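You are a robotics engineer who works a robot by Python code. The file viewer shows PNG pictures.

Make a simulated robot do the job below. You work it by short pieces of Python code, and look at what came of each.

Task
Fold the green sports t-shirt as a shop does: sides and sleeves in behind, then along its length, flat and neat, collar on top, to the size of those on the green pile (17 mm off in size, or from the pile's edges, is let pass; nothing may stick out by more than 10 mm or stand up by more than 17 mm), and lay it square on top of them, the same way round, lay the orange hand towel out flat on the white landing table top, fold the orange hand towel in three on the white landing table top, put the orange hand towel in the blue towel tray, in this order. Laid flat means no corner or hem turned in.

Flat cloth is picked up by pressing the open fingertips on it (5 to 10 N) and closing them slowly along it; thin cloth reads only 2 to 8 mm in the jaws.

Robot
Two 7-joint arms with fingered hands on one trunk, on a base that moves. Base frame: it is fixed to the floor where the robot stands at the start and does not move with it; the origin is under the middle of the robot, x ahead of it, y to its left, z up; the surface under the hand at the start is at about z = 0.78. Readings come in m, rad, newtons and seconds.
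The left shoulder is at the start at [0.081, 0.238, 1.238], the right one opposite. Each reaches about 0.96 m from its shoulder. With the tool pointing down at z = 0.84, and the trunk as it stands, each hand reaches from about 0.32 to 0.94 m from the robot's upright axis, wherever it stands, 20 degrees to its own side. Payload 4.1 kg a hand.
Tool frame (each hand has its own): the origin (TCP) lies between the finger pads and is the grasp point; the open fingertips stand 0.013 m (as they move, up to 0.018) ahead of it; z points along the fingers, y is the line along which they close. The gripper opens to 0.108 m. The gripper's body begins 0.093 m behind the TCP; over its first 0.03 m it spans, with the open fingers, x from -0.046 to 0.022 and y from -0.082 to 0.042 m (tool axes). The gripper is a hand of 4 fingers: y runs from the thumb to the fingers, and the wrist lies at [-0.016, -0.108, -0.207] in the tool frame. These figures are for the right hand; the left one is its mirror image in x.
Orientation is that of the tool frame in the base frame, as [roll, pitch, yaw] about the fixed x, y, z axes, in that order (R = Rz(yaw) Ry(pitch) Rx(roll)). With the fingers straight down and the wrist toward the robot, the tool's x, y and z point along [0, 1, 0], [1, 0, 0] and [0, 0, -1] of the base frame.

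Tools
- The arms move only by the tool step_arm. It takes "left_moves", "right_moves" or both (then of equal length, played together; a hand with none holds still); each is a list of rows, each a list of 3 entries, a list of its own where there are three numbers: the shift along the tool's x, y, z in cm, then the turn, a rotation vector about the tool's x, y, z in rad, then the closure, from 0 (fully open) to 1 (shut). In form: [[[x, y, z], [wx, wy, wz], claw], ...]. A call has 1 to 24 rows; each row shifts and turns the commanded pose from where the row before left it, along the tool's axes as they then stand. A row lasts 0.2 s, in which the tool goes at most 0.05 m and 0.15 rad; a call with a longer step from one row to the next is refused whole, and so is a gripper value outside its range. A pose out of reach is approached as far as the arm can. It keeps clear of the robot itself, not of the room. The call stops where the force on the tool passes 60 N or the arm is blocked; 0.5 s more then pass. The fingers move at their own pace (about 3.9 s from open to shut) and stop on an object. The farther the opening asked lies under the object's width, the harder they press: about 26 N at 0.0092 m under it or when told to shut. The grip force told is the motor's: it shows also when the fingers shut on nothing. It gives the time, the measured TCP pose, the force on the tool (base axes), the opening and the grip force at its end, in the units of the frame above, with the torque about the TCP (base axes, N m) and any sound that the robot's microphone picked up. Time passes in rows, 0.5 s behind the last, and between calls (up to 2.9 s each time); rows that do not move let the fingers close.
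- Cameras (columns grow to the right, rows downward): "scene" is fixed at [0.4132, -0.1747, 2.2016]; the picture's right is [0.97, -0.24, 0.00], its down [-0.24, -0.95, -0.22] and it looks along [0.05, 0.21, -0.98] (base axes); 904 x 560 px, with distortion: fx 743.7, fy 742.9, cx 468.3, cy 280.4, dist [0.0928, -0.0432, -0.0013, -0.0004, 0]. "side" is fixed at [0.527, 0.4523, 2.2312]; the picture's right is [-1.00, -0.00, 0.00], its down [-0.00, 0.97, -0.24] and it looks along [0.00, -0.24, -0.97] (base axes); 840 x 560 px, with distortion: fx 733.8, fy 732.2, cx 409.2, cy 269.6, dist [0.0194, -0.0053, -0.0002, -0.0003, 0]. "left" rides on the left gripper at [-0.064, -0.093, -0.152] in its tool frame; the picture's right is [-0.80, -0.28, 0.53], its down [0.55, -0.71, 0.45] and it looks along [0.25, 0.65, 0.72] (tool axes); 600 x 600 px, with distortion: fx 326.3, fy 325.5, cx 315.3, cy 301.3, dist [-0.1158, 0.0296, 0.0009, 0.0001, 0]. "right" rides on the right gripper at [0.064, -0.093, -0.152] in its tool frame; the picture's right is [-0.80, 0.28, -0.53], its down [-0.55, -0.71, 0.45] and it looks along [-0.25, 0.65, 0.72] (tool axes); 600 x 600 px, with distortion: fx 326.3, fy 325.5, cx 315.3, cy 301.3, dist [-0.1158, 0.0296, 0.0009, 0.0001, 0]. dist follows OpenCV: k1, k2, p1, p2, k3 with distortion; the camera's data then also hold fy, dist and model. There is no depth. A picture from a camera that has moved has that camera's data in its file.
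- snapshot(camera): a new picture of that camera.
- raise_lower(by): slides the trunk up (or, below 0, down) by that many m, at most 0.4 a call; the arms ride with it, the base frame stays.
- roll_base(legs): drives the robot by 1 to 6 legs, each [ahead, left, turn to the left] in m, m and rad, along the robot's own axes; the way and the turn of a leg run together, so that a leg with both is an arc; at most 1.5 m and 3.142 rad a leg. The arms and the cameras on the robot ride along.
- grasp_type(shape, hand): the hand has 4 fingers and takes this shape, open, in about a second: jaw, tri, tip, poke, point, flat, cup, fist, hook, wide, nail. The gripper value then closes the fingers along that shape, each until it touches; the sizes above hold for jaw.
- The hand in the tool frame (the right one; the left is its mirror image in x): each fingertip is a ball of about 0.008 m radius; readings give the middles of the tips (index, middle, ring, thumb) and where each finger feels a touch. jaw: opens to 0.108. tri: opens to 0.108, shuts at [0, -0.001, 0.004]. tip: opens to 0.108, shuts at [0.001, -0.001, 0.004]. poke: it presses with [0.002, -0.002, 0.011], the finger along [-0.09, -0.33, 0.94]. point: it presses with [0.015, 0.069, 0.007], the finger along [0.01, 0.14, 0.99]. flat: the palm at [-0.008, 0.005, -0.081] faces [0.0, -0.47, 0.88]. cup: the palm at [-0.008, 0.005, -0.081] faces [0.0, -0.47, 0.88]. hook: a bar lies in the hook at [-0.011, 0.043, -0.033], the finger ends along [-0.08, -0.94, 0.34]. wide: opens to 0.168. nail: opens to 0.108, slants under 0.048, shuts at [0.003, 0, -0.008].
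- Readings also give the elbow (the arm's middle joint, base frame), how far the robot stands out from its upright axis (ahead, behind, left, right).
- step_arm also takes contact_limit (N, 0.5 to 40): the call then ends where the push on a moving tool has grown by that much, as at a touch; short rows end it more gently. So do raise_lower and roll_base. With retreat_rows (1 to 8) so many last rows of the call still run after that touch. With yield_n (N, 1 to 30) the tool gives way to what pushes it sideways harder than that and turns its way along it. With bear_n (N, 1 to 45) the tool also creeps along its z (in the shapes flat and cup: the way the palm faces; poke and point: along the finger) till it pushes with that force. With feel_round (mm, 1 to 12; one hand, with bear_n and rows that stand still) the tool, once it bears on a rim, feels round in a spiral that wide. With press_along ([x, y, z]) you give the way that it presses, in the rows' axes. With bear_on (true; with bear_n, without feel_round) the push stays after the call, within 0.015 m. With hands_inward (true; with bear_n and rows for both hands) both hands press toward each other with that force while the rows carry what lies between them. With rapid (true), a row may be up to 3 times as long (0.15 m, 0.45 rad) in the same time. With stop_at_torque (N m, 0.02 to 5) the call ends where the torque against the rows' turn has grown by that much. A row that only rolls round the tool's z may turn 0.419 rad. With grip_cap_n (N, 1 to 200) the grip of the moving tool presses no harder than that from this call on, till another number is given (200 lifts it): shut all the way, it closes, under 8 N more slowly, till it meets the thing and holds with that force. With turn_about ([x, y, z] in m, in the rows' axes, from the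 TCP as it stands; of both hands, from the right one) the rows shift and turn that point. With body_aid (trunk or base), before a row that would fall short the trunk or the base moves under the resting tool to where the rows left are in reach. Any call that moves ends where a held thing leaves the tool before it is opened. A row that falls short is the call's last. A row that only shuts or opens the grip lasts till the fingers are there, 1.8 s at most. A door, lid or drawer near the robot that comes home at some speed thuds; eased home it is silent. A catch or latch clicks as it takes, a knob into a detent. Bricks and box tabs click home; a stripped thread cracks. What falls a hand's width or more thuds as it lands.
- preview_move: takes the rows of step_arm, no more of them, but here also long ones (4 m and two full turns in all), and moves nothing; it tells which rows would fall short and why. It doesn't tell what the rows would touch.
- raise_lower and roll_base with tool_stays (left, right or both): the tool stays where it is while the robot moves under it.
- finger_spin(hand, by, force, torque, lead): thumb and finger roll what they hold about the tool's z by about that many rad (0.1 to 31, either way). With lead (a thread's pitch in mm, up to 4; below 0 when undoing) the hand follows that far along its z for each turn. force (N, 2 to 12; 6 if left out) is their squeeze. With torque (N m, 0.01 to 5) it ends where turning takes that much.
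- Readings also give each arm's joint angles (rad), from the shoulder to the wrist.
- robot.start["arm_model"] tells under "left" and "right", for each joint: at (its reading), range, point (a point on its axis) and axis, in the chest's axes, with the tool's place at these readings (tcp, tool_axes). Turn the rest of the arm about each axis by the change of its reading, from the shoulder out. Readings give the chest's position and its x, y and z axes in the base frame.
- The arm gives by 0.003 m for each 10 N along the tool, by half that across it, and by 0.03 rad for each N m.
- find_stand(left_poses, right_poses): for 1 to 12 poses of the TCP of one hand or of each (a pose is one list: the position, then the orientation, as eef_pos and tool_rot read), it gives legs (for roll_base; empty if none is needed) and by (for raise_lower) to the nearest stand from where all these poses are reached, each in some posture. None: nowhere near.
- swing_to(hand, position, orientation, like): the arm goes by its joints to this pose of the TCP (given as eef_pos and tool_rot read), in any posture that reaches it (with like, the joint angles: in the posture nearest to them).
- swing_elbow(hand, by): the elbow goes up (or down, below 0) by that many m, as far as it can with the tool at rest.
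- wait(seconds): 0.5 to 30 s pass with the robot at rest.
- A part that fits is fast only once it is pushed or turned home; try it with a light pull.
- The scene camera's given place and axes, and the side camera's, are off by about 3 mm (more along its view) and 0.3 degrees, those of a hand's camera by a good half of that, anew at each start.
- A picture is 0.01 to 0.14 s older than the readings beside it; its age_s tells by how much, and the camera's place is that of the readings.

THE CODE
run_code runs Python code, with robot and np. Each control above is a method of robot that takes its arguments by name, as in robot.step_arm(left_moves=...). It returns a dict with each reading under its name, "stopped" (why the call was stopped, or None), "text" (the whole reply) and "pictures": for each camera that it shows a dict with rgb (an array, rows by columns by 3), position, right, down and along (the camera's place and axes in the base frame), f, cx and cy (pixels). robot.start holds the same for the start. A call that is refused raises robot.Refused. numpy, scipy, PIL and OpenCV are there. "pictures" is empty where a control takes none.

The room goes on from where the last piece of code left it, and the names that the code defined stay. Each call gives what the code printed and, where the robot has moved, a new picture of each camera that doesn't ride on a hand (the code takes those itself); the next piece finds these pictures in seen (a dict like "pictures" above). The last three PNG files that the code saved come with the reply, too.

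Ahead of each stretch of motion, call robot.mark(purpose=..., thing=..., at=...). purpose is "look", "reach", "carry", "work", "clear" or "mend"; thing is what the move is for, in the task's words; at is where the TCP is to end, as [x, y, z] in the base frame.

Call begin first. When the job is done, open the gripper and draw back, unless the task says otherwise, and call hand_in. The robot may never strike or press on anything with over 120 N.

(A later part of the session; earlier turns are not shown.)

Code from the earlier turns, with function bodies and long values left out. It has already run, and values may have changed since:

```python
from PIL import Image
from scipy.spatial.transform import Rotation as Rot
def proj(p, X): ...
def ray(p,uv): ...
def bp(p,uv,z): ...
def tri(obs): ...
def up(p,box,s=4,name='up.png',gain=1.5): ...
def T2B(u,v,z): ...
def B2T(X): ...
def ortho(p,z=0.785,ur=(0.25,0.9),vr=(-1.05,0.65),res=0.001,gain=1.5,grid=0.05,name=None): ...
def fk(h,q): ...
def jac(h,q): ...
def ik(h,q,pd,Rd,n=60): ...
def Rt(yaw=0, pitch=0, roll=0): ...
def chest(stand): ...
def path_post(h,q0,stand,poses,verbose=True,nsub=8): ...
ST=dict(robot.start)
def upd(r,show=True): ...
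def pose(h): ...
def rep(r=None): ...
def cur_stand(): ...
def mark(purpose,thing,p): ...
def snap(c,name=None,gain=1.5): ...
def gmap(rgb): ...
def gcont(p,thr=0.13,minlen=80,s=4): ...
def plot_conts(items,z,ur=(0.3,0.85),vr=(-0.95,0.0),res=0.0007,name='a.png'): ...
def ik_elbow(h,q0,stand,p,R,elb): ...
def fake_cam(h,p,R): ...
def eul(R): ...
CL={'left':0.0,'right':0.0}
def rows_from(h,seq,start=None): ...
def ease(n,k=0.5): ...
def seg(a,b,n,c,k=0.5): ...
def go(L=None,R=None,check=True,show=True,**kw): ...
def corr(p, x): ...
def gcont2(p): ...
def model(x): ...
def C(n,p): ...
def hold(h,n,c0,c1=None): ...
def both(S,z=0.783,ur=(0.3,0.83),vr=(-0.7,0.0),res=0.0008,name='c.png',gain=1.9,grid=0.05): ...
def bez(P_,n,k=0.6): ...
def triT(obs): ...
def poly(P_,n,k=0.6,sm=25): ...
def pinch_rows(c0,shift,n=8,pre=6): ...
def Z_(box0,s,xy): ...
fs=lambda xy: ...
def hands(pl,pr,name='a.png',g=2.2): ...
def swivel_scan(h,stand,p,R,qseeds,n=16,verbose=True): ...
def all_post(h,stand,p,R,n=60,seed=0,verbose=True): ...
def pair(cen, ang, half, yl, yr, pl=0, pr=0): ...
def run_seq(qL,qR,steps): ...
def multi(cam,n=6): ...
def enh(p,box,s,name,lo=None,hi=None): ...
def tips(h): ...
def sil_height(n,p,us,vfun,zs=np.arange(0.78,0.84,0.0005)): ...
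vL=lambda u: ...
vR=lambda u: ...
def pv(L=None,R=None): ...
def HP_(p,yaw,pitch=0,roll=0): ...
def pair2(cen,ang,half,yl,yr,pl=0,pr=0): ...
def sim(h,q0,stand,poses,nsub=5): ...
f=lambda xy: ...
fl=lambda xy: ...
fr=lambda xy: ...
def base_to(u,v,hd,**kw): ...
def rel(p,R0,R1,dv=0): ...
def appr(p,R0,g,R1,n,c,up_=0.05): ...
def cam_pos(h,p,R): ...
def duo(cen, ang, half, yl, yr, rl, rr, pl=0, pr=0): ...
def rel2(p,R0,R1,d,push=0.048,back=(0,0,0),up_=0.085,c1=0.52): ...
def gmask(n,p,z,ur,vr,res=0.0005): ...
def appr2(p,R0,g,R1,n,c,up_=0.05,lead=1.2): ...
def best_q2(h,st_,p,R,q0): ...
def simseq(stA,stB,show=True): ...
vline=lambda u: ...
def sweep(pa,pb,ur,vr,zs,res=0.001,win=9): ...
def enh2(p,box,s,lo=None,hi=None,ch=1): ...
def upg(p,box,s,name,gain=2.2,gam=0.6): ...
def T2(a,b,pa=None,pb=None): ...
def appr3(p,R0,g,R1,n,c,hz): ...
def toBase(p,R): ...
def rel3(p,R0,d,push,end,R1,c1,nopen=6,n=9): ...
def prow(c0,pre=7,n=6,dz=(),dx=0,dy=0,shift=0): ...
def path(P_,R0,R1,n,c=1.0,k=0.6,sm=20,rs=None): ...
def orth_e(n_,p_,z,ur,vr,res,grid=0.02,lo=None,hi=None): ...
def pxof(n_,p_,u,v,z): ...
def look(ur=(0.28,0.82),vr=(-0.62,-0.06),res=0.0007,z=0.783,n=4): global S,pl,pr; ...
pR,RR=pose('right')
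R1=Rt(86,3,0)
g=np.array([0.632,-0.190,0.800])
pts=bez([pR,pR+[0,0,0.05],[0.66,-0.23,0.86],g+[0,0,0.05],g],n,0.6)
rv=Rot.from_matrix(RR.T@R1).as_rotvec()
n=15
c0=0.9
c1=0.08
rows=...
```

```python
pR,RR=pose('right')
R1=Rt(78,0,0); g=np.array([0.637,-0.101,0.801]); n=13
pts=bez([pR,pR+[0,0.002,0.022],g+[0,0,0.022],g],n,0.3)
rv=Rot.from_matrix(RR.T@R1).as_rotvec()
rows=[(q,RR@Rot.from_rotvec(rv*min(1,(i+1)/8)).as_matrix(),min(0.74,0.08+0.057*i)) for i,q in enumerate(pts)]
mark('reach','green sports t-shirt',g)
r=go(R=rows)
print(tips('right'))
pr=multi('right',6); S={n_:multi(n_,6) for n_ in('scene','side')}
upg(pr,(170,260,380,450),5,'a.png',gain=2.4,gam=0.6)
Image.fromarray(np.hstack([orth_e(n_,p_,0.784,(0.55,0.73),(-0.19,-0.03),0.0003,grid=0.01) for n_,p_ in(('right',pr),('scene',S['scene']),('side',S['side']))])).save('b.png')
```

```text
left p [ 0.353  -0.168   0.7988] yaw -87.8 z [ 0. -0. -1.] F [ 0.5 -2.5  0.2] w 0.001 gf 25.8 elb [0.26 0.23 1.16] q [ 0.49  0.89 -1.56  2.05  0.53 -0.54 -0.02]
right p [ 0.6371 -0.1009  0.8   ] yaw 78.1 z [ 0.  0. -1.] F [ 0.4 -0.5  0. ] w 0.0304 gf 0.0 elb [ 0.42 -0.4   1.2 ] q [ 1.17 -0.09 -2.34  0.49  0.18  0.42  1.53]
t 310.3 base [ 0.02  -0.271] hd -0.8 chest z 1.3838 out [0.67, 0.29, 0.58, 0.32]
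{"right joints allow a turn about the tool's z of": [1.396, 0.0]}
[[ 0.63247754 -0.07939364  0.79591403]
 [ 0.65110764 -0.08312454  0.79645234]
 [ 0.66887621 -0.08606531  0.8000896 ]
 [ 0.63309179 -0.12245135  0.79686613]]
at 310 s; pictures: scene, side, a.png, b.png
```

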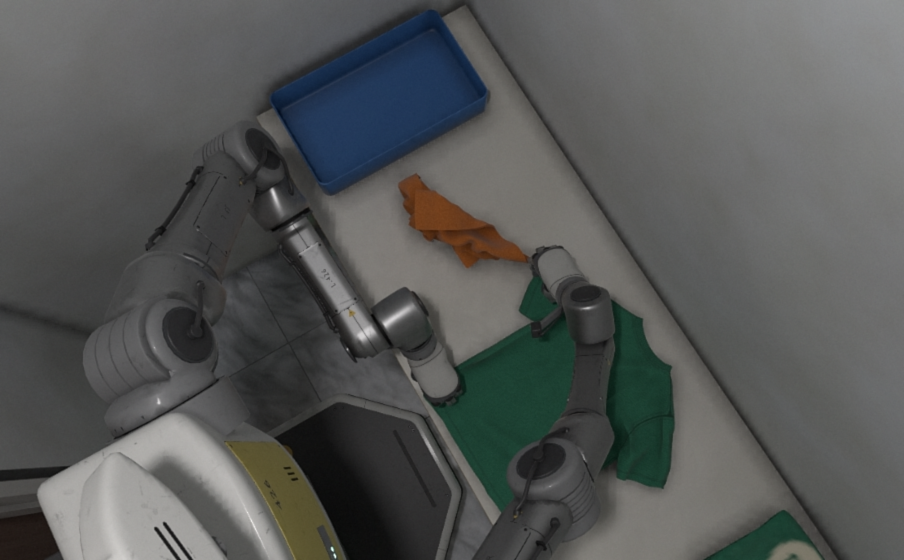

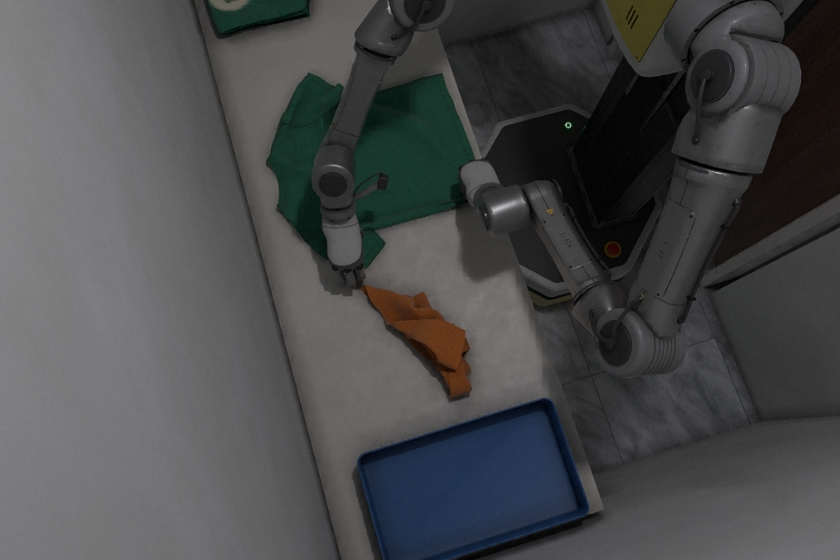

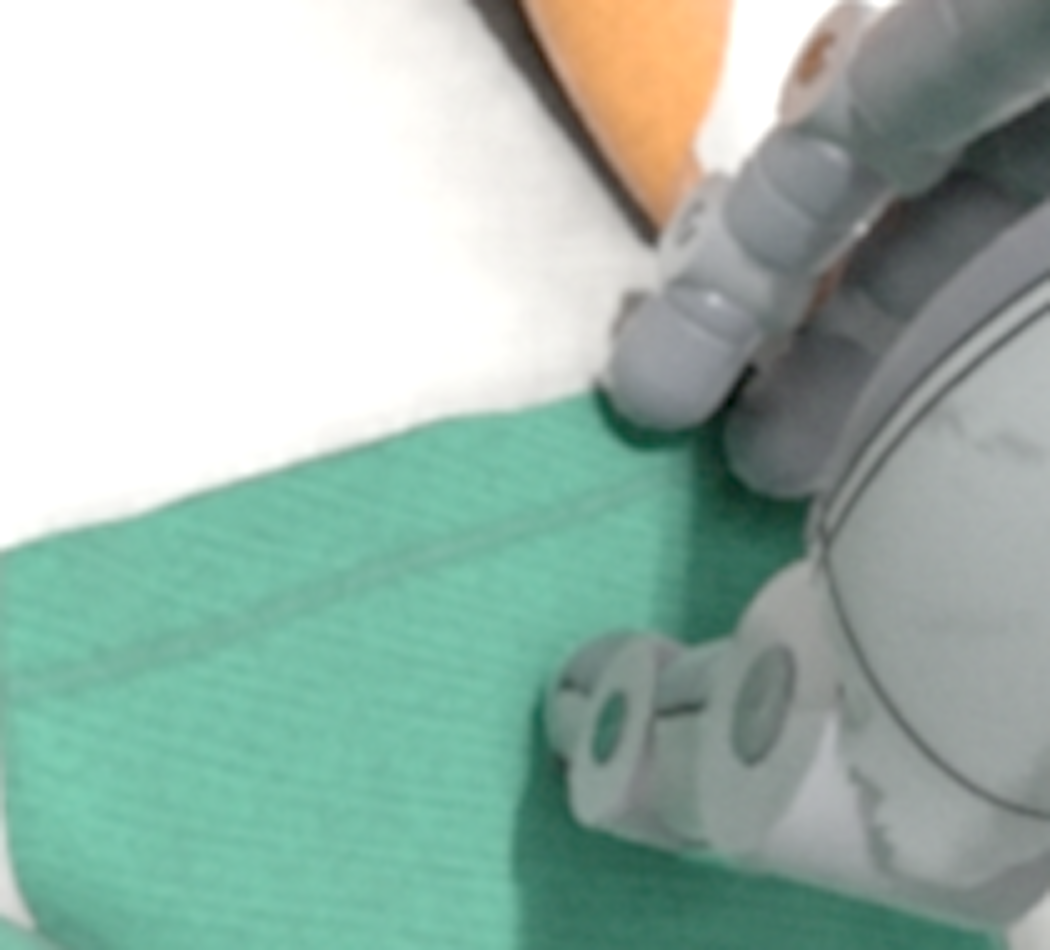

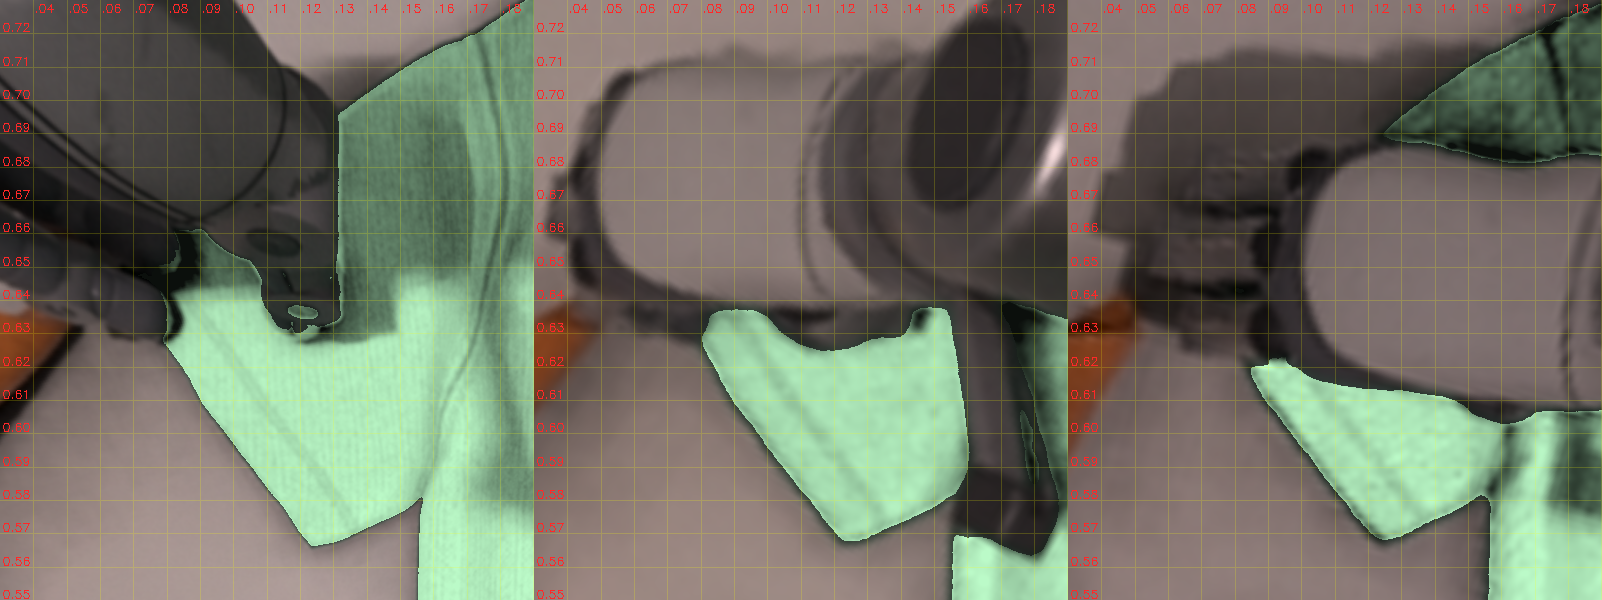

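```python
mark('work','green sports t-shirt',[0.641,-0.096,0.793])
r=upd(robot.step_arm(right_moves=prow(0.77,pre=6,n=6,dz=(0.1,0.35,0.15),dx=-0.3,dy=0.55),bear_n=6)); CL['right']=1.0
print(tips('right'), ST.get('right_touch'))
pr=multi('right',6)
upg(pr,(170,260,380,450),5,'a.png',gain=2.4,gam=0.6)
```

```text
left p [ 0.3531 -0.1682  0.7988] yaw -87.8 z [ 0. -0. -1.] F [ 0.1 -2.5 -0.5] w 0.001 gf 26.0 elb [0.27 0.23 1.16] q [ 0.49  0.89 -1.56  2.05  0.53 -0.54 -0.02]
right p [ 0.6413 -0.0968  0.7947] yaw 78.1 z [ 0.  0. -1.] F [-1.  -0.8  1.5] w 0.0255 gf 0.1 elb [ 0.39 -0.38  1.17] q [ 1.09 -0.18 -2.51  0.24  0.3   0.55  1.54]
t 311.2 base [ 0.02  -0.271] hd -0.8 chest z 1.3839 out [0.67, 0.29, 0.58, 0.32]
{'right hand out of reach, approached as far as the arm can': 'row 2 (row 2: joint 3 at its end (1 is at the shoulder); short by 0.002 m and 0.0 rad)', "right joints allow a turn about the tool's z of": [1.396, 0.0]}
[[ 0.63737673 -0.07413018  0.79085992]
 [ 0.65491287 -0.07916562  0.79179164]
 [ 0.67301642 -0.08197788  0.7948318 ]
 [ 0.63840827 -0.11666461  0.79173077]] [[0.0097, 0.0122, 0.0132], [-0.0144, 0.0101, 0.0118], None, None]
at 312 s; pictures: scene, side, a.png
```

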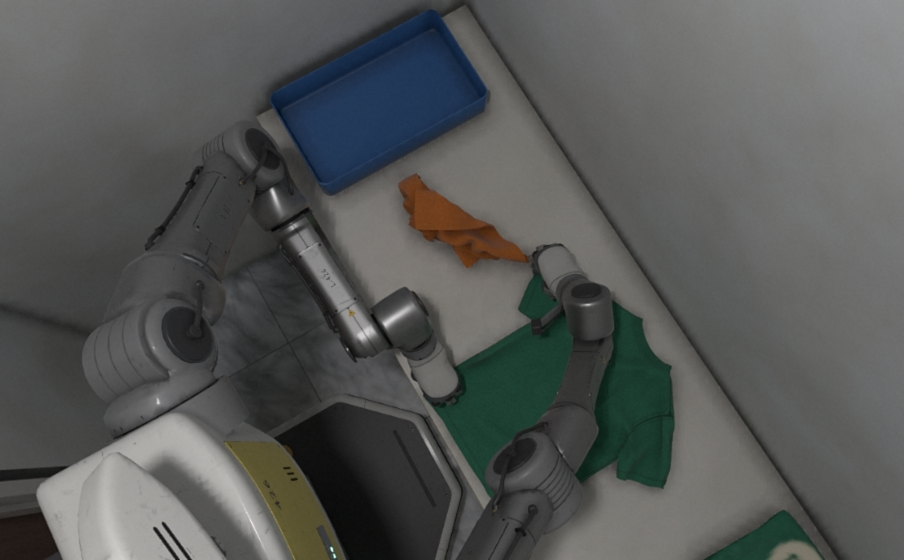

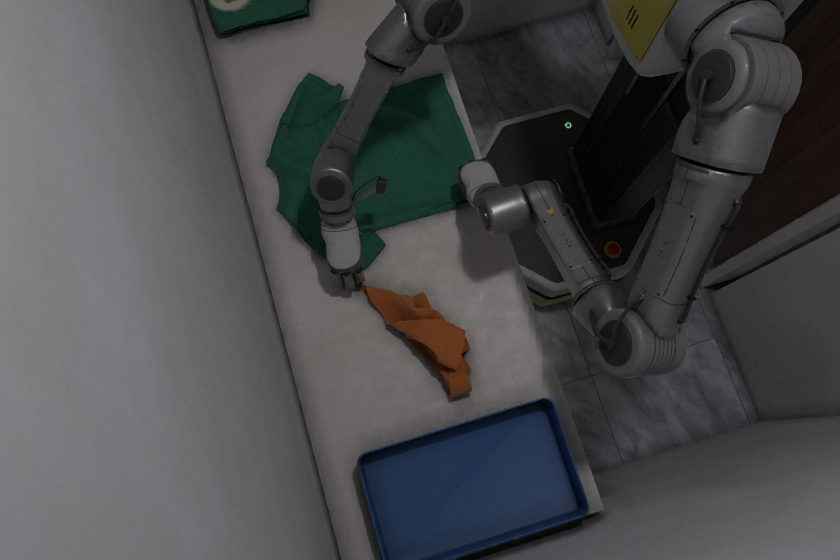

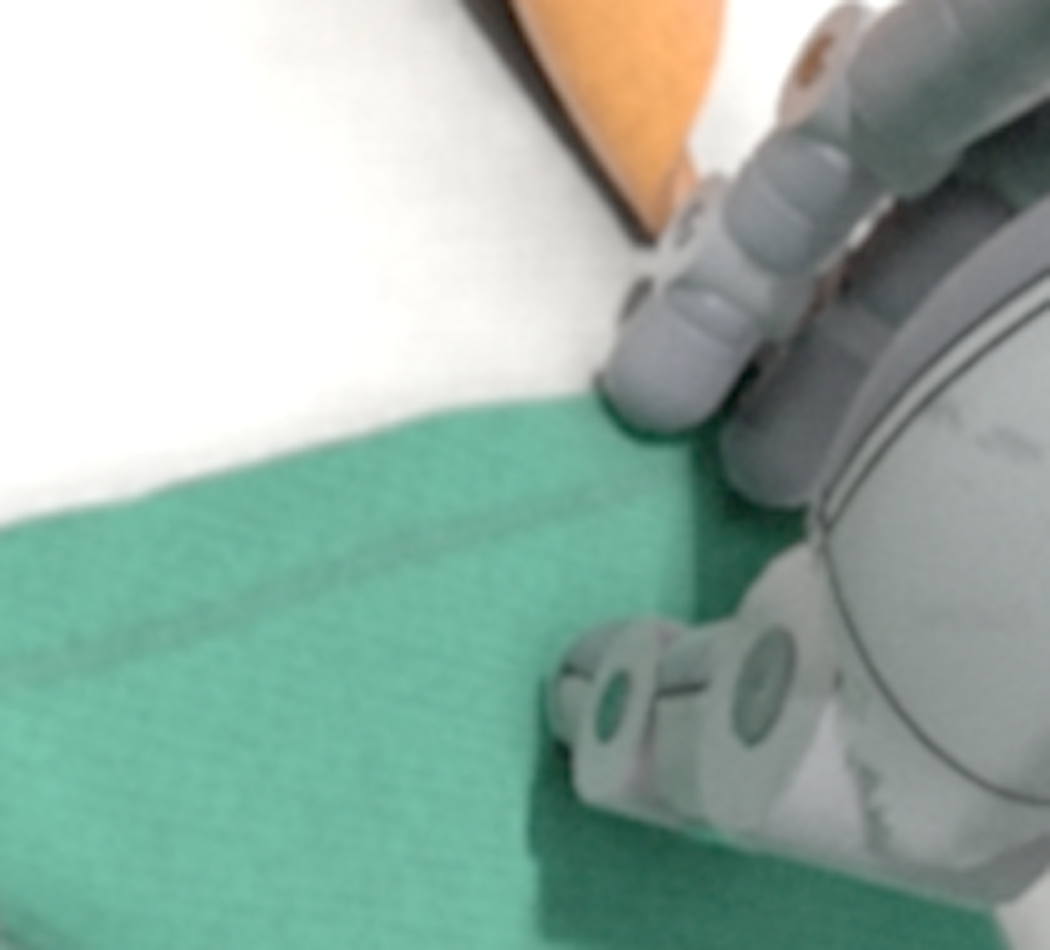

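```python
mark('work','green sports t-shirt',[0.641,-0.096,0.793])
r=upd(robot.raise_lower(by=-0.08,tool_stays='both'))
if not r['stopped']:
    r=upd(robot.step_arm(right_moves=prow(0.77,pre=4,n=6,dz=(0.1,)),bear_n=6)); CL['right']=1.0
print(tips('right'))
pr=multi('right',6)
upg(pr,(170,260,380,450),5,'a.png',gain=2.4,gam=0.6)
```

```text
left p [ 0.3528 -0.1682  0.7989] yaw -87.8 z [ 0. -0. -1.] F [-0.4 -1.8 -1.3] w 0.001 gf 26.4 elb [0.28 0.25 1.12] q [ 0.56  0.99 -1.53  2.28  0.55 -0.66  0.06]
right p [ 0.6405 -0.0967  0.7963] yaw 78.1 z [ 0.  0. -1.] F [ 0.8 -0.2 -1.2] w 0.0248 gf 0.0 elb [ 0.46 -0.42  1.21] q [ 1.4   0.05 -2.27  0.88  0.15  0.27  1.6 ]
t 313.6 base [ 0.02  -0.271] hd -0.8 chest z 1.3044 out [0.67, 0.29, 0.6, 0.31]
left p [ 0.3527 -0.1683  0.7991] yaw -87.8 z [ 0. -0. -1.] F [-0.6 -1.9 -1.1] w 0.001 gf 26.3 elb [0.28 0.25 1.12] q [ 0.56  0.99 -1.53  2.27  0.56 -0.66  0.05]
right p [ 0.6411 -0.0965  0.7934] yaw 78.1 z [ 0.    0.01 -1.  ] F [ 1.  -2.   8.3] w 0.0028 gf 26.0 elb [ 0.46 -0.42  1.2 ] q [ 1.38  0.05 -2.27  0.86  0.16  0.28  1.59]
t 317.5 base [ 0.02  -0.271] hd -0.8 chest z 1.3045 out [0.67, 0.29, 0.6, 0.31]
{'left_mean force': [0.08, -1.75, -1.23], 'right_mean force': [1.15, 0.16, 6.09], "right joints allow a turn about the tool's z of": [1.745, -0.349]}
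[[ 0.63425667 -0.08611683  0.79023111]
 [ 0.65135693 -0.09658963  0.7926314 ]
 [ 0.66921727 -0.09719381  0.79278393]
 [ 0.63895738 -0.09479603  0.7939019 ]]
at 318 s; pictures: scene, side, a.png
```

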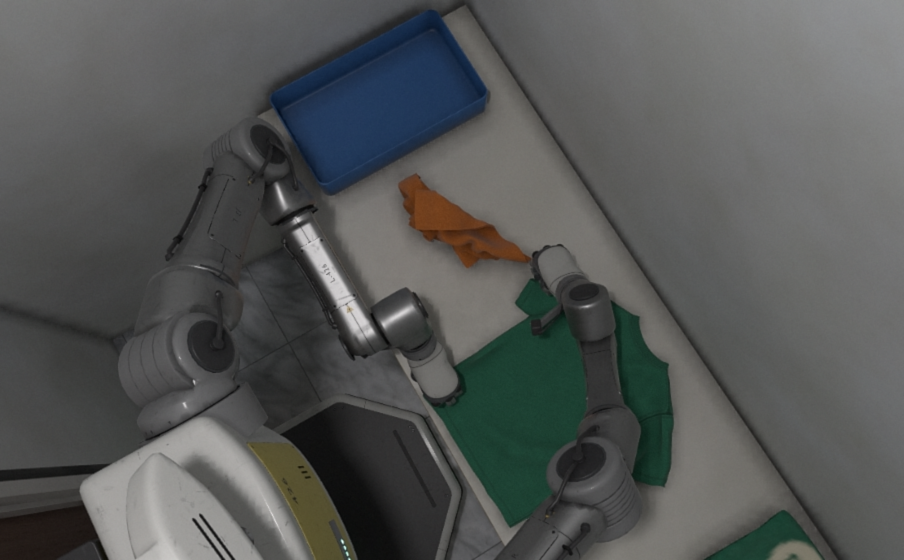

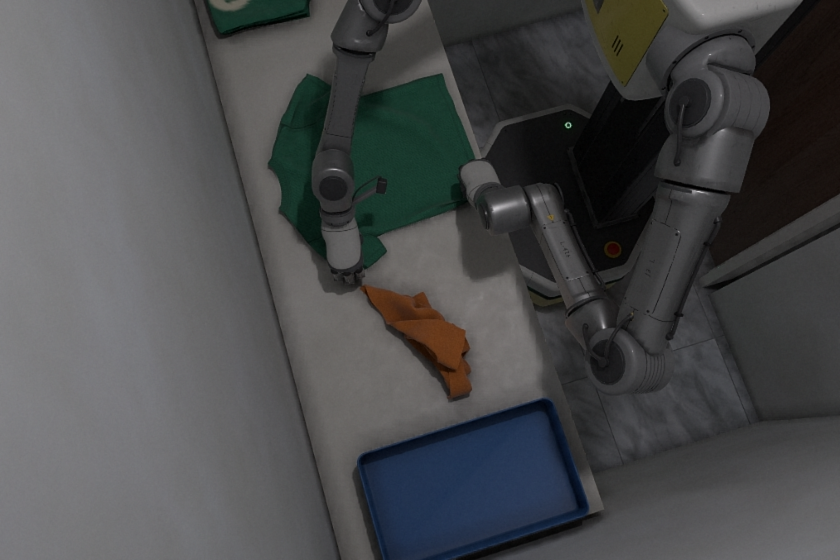

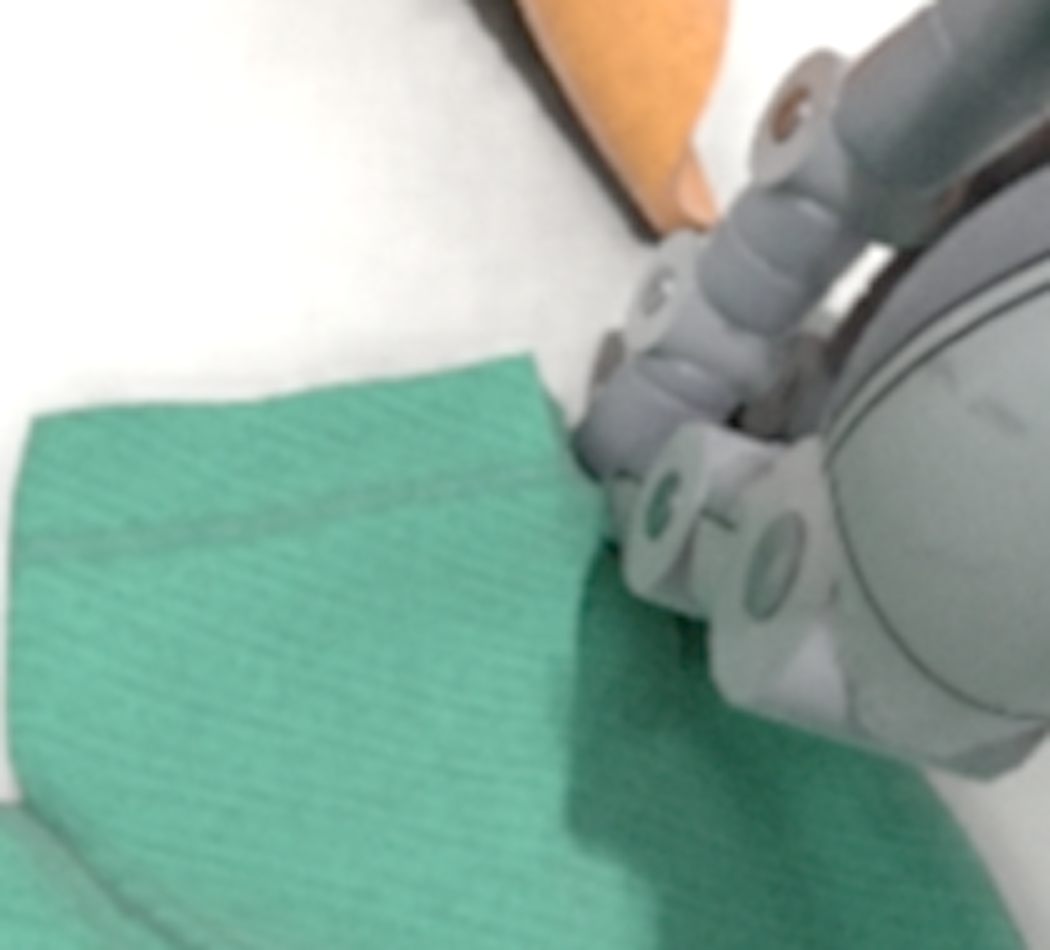

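```python
pR,RR=pose('right')
g=pR+np.array([0.004,-0.004,0.026])
mark('work','green sports t-shirt',g)
r=go(R=seg((pR,RR),(g,RR),4,1.0,0.5))
look(vr=(-0.60,-0.02))
upg(pr,(170,260,380,450),5,'b.png',gain=2.4,gam=0.6)
```

```text
STOPPED: stopped in row 4 (right hand): the held thing left the tool; the commanded pose is now the measured one
left p [ 0.3531 -0.1682  0.7991] yaw -87.8 z [ 0. -0. -1.] F [-0.9 -2.6 -0.9] w 0.001 gf 25.5 elb [0.28 0.25 1.12] q [ 0.56  0.99 -1.53  2.28  0.55 -0.66  0.06]
right p [ 0.6443 -0.1013  0.8154] yaw 78.1 z [ 0.  0. -1.] F [ 0.5  1.3 -1.3] w 0.0 gf 26.1 elb [ 0.47 -0.43  1.23] q [ 1.44  0.09 -2.26  0.94  0.15  0.26  1.61]
t 318.7 base [ 0.02  -0.271] hd -0.8 chest z 1.3044 out [0.68, 0.29, 0.6, 0.31]
{"right joints allow a turn about the tool's z of": [1.745, -0.349], 'stopped in row 4 (right hand)': 'the held thing left the tool; the commanded pose is now the measured one'}
at 319 s; pictures: scene, side, c.png, a.png, b.png
```

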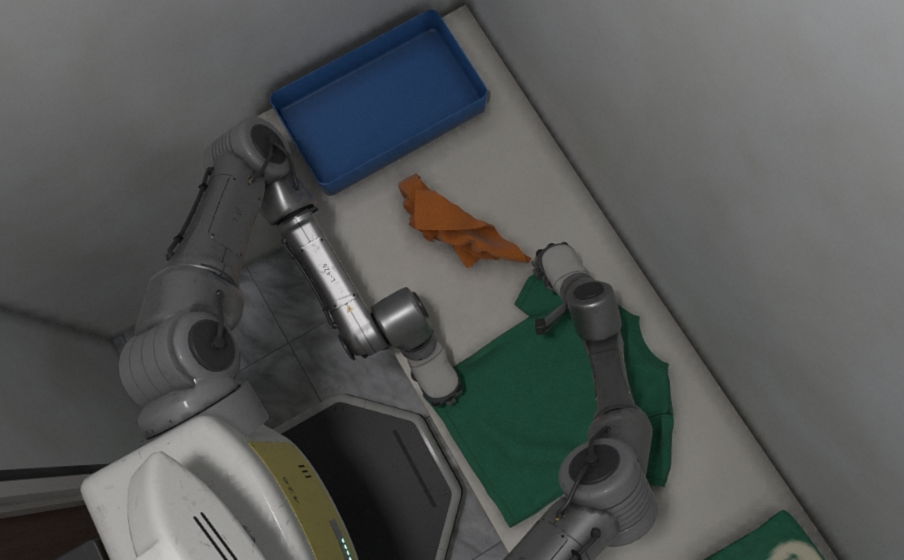

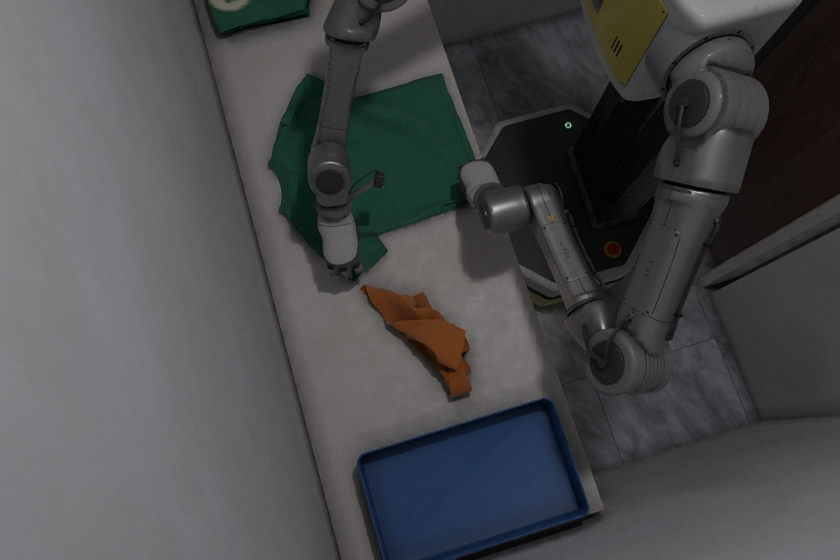

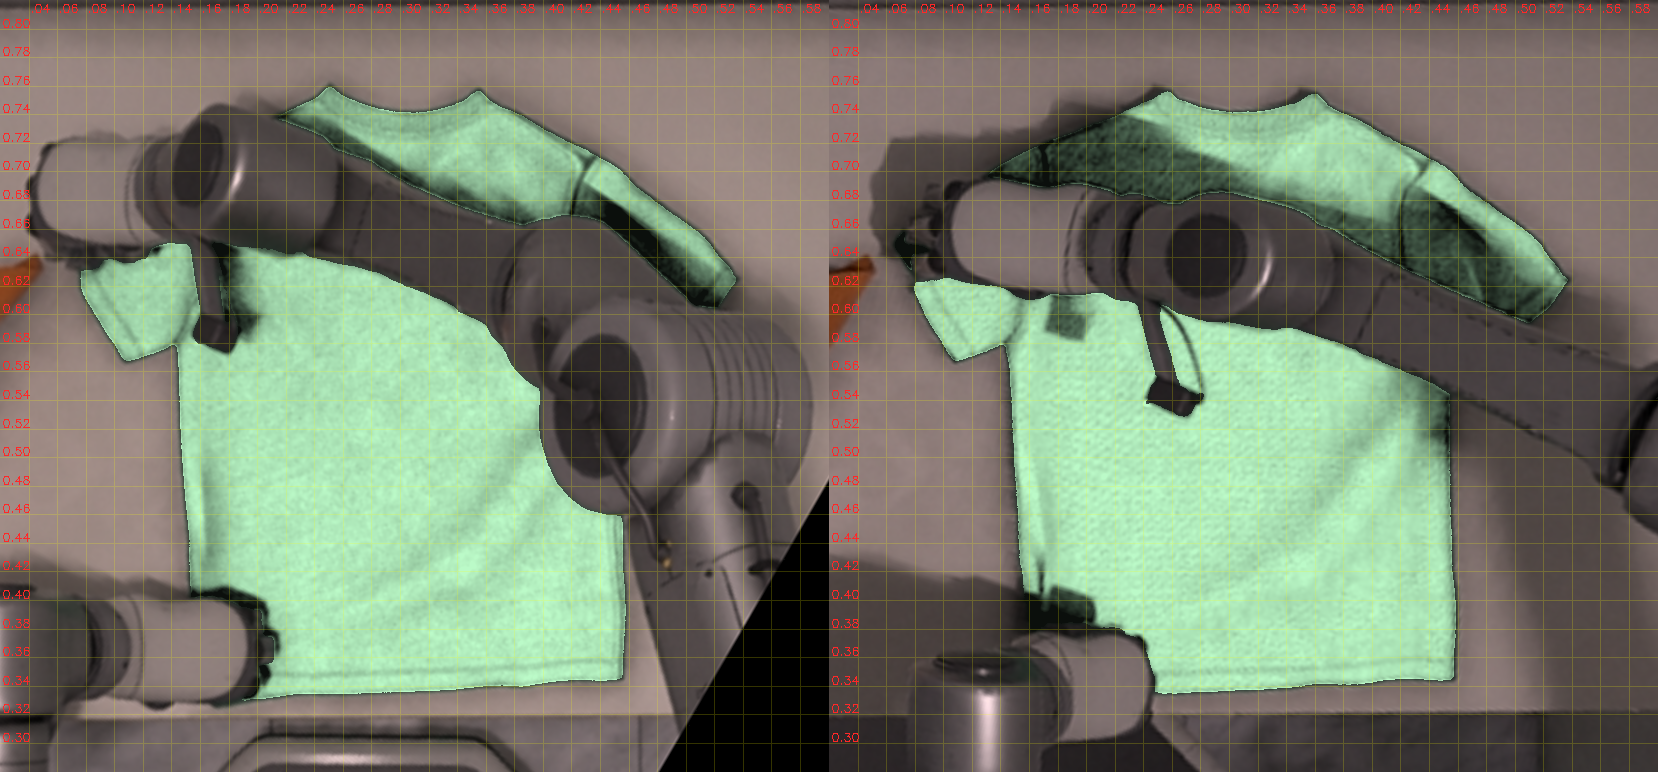

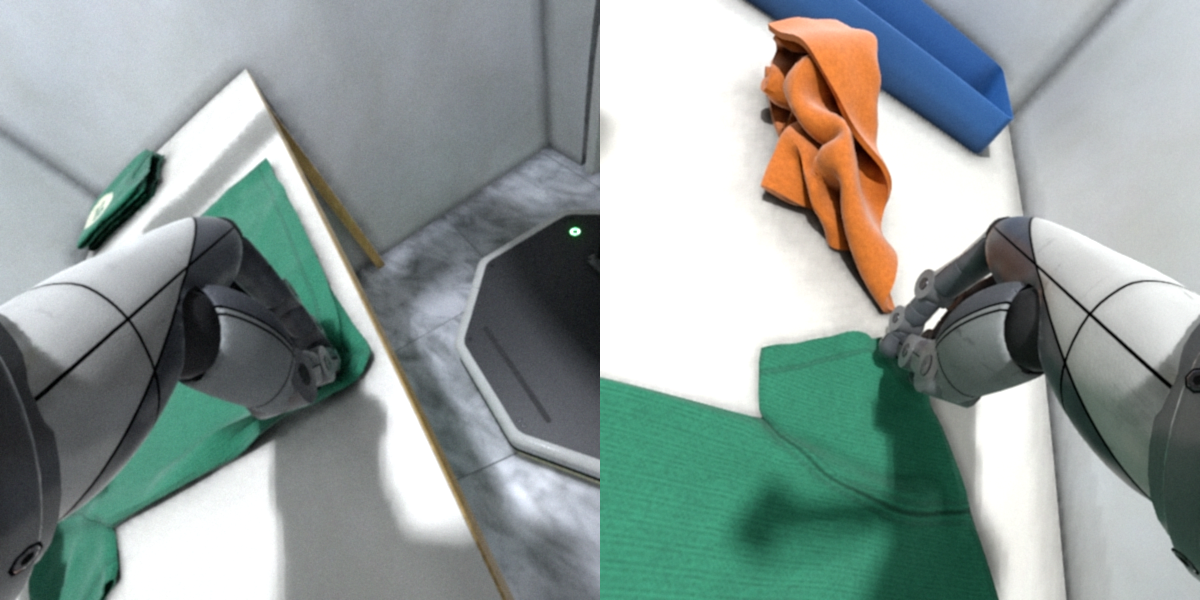

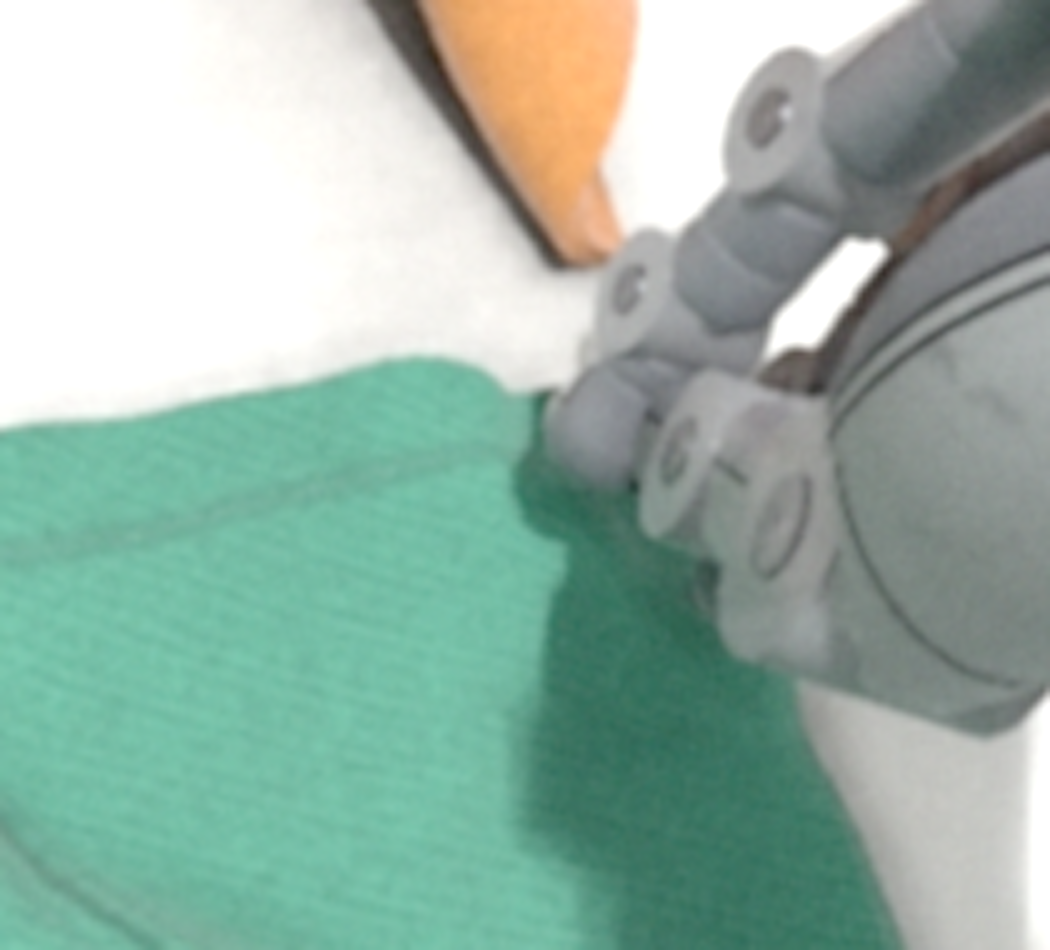

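```python
pR,RR=pose('right')
R1=Rt(84,0,0); g=np.array([0.628,-0.106,0.800]); n=8; c0=0.655
pts=bez([pR,np.r_[g[:2],0.818],g],n,0.5)
rv=Rot.from_matrix(RR.T@R1).as_rotvec()
rows=[(q,RR@Rot.from_rotvec(rv*min(1,(i+1)/5)).as_matrix(),max(c0,1-0.06*(i+1))) for i,q in enumerate(pts)]
mark('mend','green sports t-shirt',g)
r=go(R=rows,show=False); print(r['stopped'], tips('right'))
pr0=multi('right',3)
if not r['stopped']:
    r=upd(robot.step_arm(right_moves=prow(c0,pre=6,n=8,dz=(0.3,0.25)),bear_n=6.5)); CL['right']=1.0
print(tips('right'))
pr=multi('right',6)
Image.fromarray(np.hstack([upg(pr0,(170,260,380,450),4,None,gain=2.4,gam=0.6),upg(pr,(170,260,380,450),4,None,gain=2.4,gam=0.6)])).save('a.png')
```

```text
None [[ 0.62182957 -0.07912735  0.79675828]
 [ 0.64010048 -0.08131225  0.7965586 ]
 [ 0.65836987 -0.08258465  0.80075748]
 [ 0.62737629 -0.13273742  0.79784221]]
left p [ 0.353  -0.1681  0.799 ] yaw -87.8 z [ 0. -0. -1.] F [-0.9 -2.6 -1. ] w 0.001 gf 25.6 elb [0.28 0.25 1.12] q [ 0.56  0.99 -1.53  2.28  0.56 -0.66  0.06]
right p [ 0.6298 -0.1049  0.7932] yaw 83.8 z [ 0.  0. -1.] F [ 0.8 -0.   8. ] w 0.0046 gf 26.1 elb [ 0.47 -0.43  1.2 ] q [ 1.38  0.07 -2.25  0.88  0.12  0.33  1.52]
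t 325.7 base [ 0.02  -0.271] hd -0.8 chest z 1.3044 out [0.66, 0.29, 0.6, 0.31]
{'left_mean force': [-0.2, -2.68, -1.05], 'right_mean force': [0.69, -0.13, 6.46], "right joints allow a turn about the tool's z of": [1.92, -0.349]}
[[ 0.62169349 -0.09414683  0.79033523]
 [ 0.64103227 -0.09946711  0.79092373]
 [ 0.65804268 -0.10121779  0.79222408]
 [ 0.62786399 -0.10679988  0.79399245]]
at 326 s; pictures: scene, side, a.png
```

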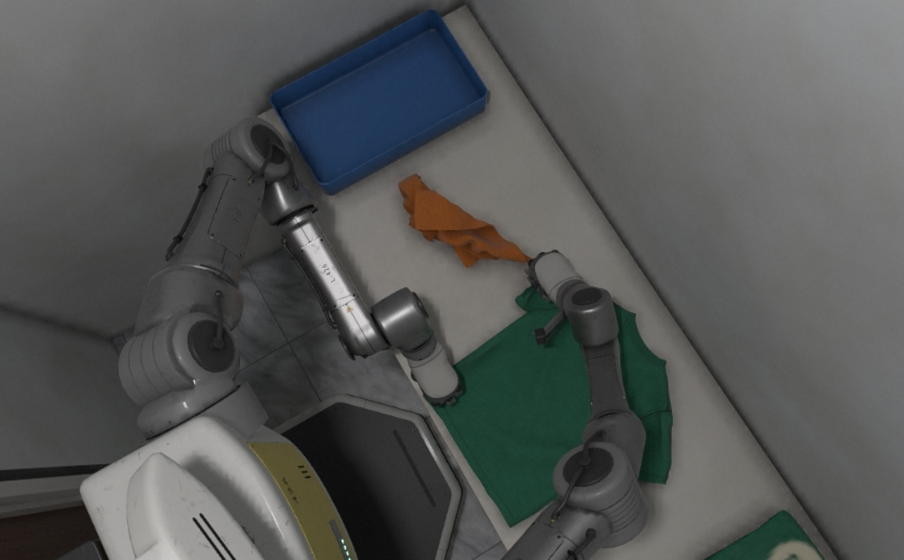

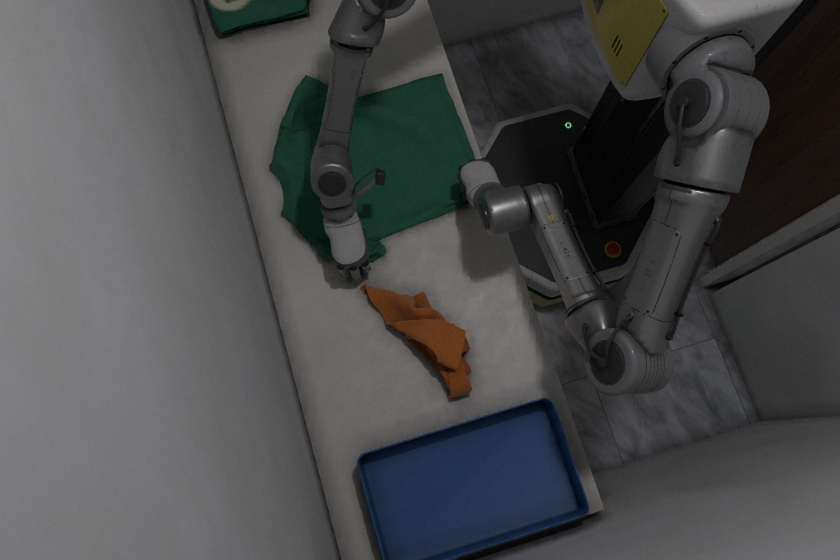

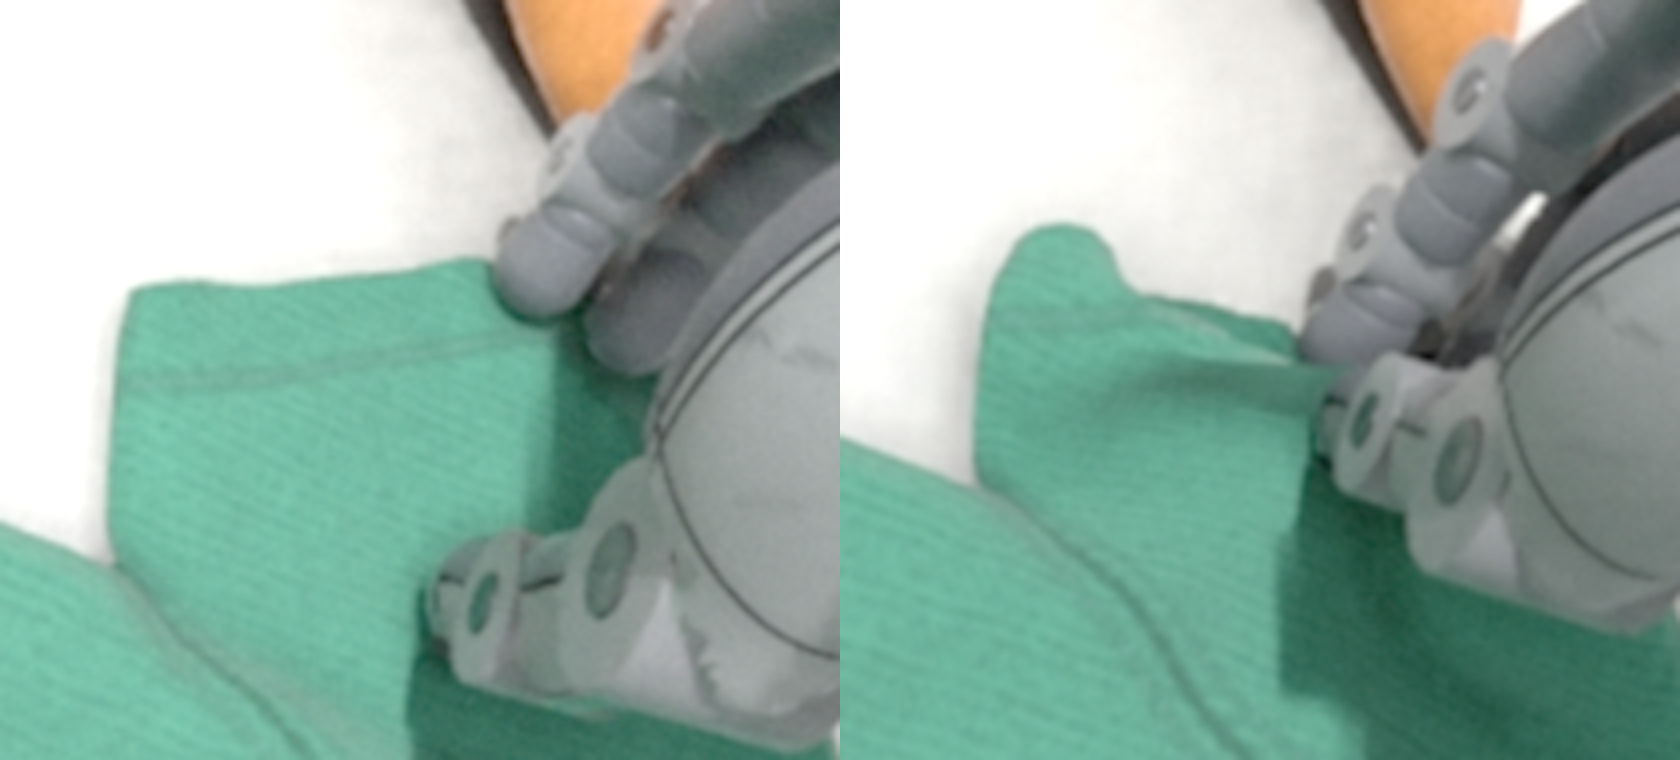

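```python
look(vr=(-0.58,-0.04),res=0.00065,n=6)
```

```text
at 326 s; pictures: c.png, a.png
```

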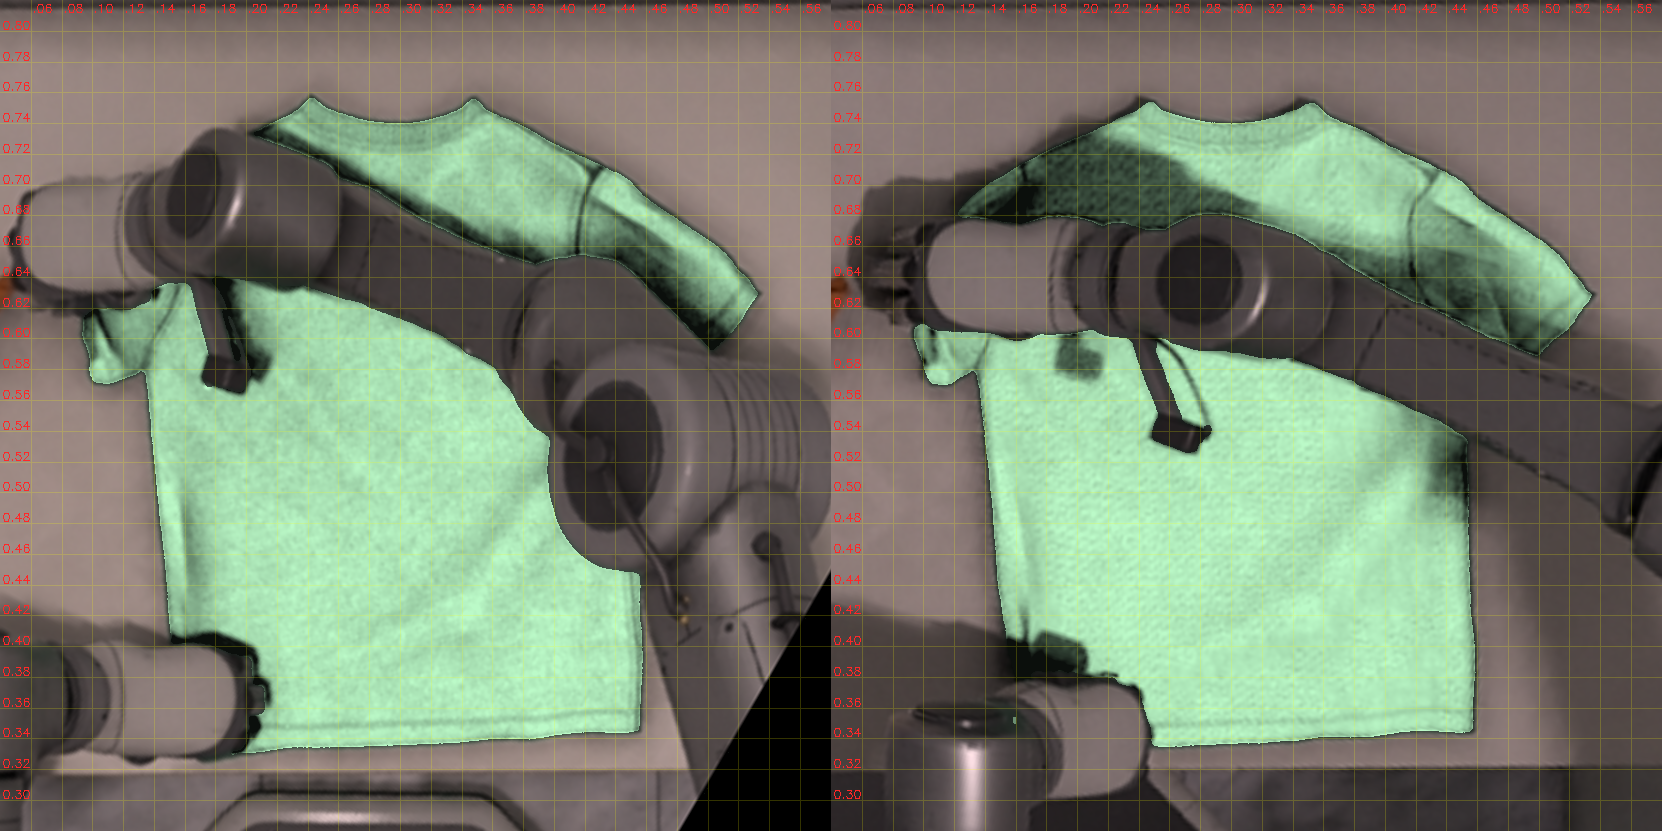

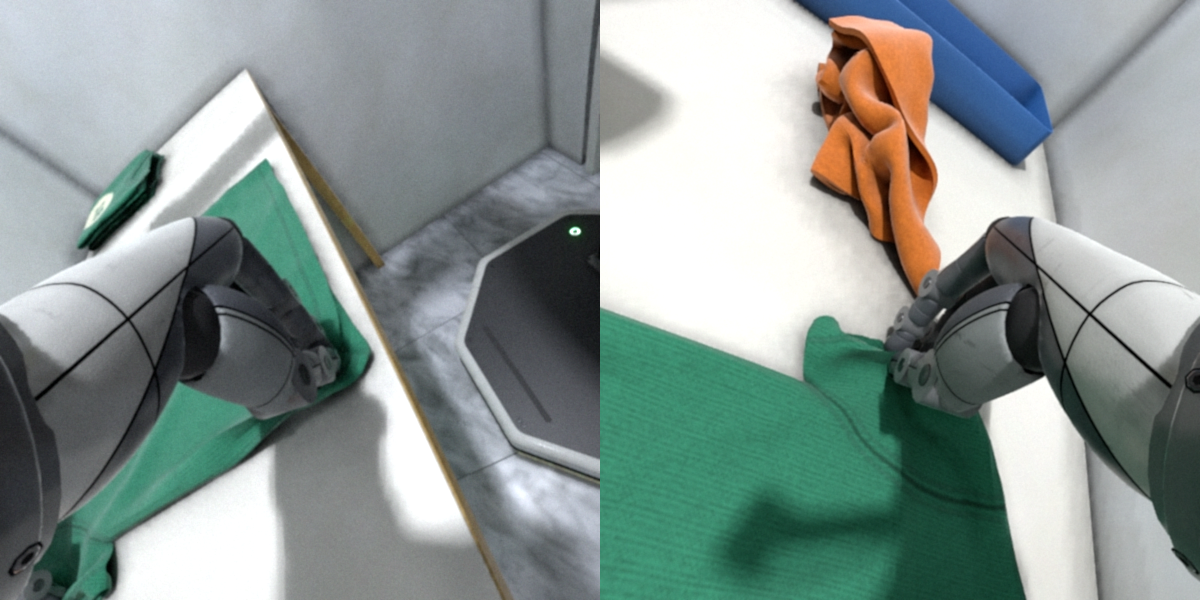

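```python
pL,RL=pose('left'); pR,RR=pose('right')
n=20
gL=np.array([0.353,-0.268,0.807]); gR=np.array([0.630,-0.296,0.818])
rowsL=path([pL,[0.353,-0.180,0.816],[0.353,-0.210,0.835],[0.353,-0.248,0.826],gL],RL,RL,n,1.0,k=0.6,sm=25)
rowsR=path([pR,[0.632,-0.128,0.828],[0.634,-0.200,0.868],[0.633,-0.262,0.847],gR],RR,Rt(84,0,0),n,1.0,k=0.6,sm=25)
mark('work','green sports t-shirt',gR)
r=go(L=rowsL,R=rowsR)
look(vr=(-0.58,-0.04),res=0.00065,n=6)
```

```text
left p [ 0.3531 -0.2688  0.8076] yaw -87.8 z [ 0. -0. -1.] F [-2.1 -2.1 -0.9] w 0.001 gf 26.2 elb [0.31 0.17 1.06] q [ 0.59  0.72 -1.51  2.22  0.49 -0.86  0.18]
right p [ 0.6289 -0.2969  0.8143] yaw 83.9 z [-0. -0. -1.] F [-0.2 -0.7 -1.5] w 0.0024 gf 25.9 elb [ 0.47 -0.6   1.25] q [ 1.35  0.55 -2.15  1.3  -0.03  0.29  1.35]
t 331.2 base [ 0.02  -0.271] hd -0.8 chest z 1.3044 out [0.66, 0.29, 0.52, 0.41]
{"left joints allow a turn about the tool's z of": [4.363, -2.269], "right joints allow a turn about the tool's z of": [3.665, -1.222]}
at 331 s; pictures: scene, side, c.png, a.png
```

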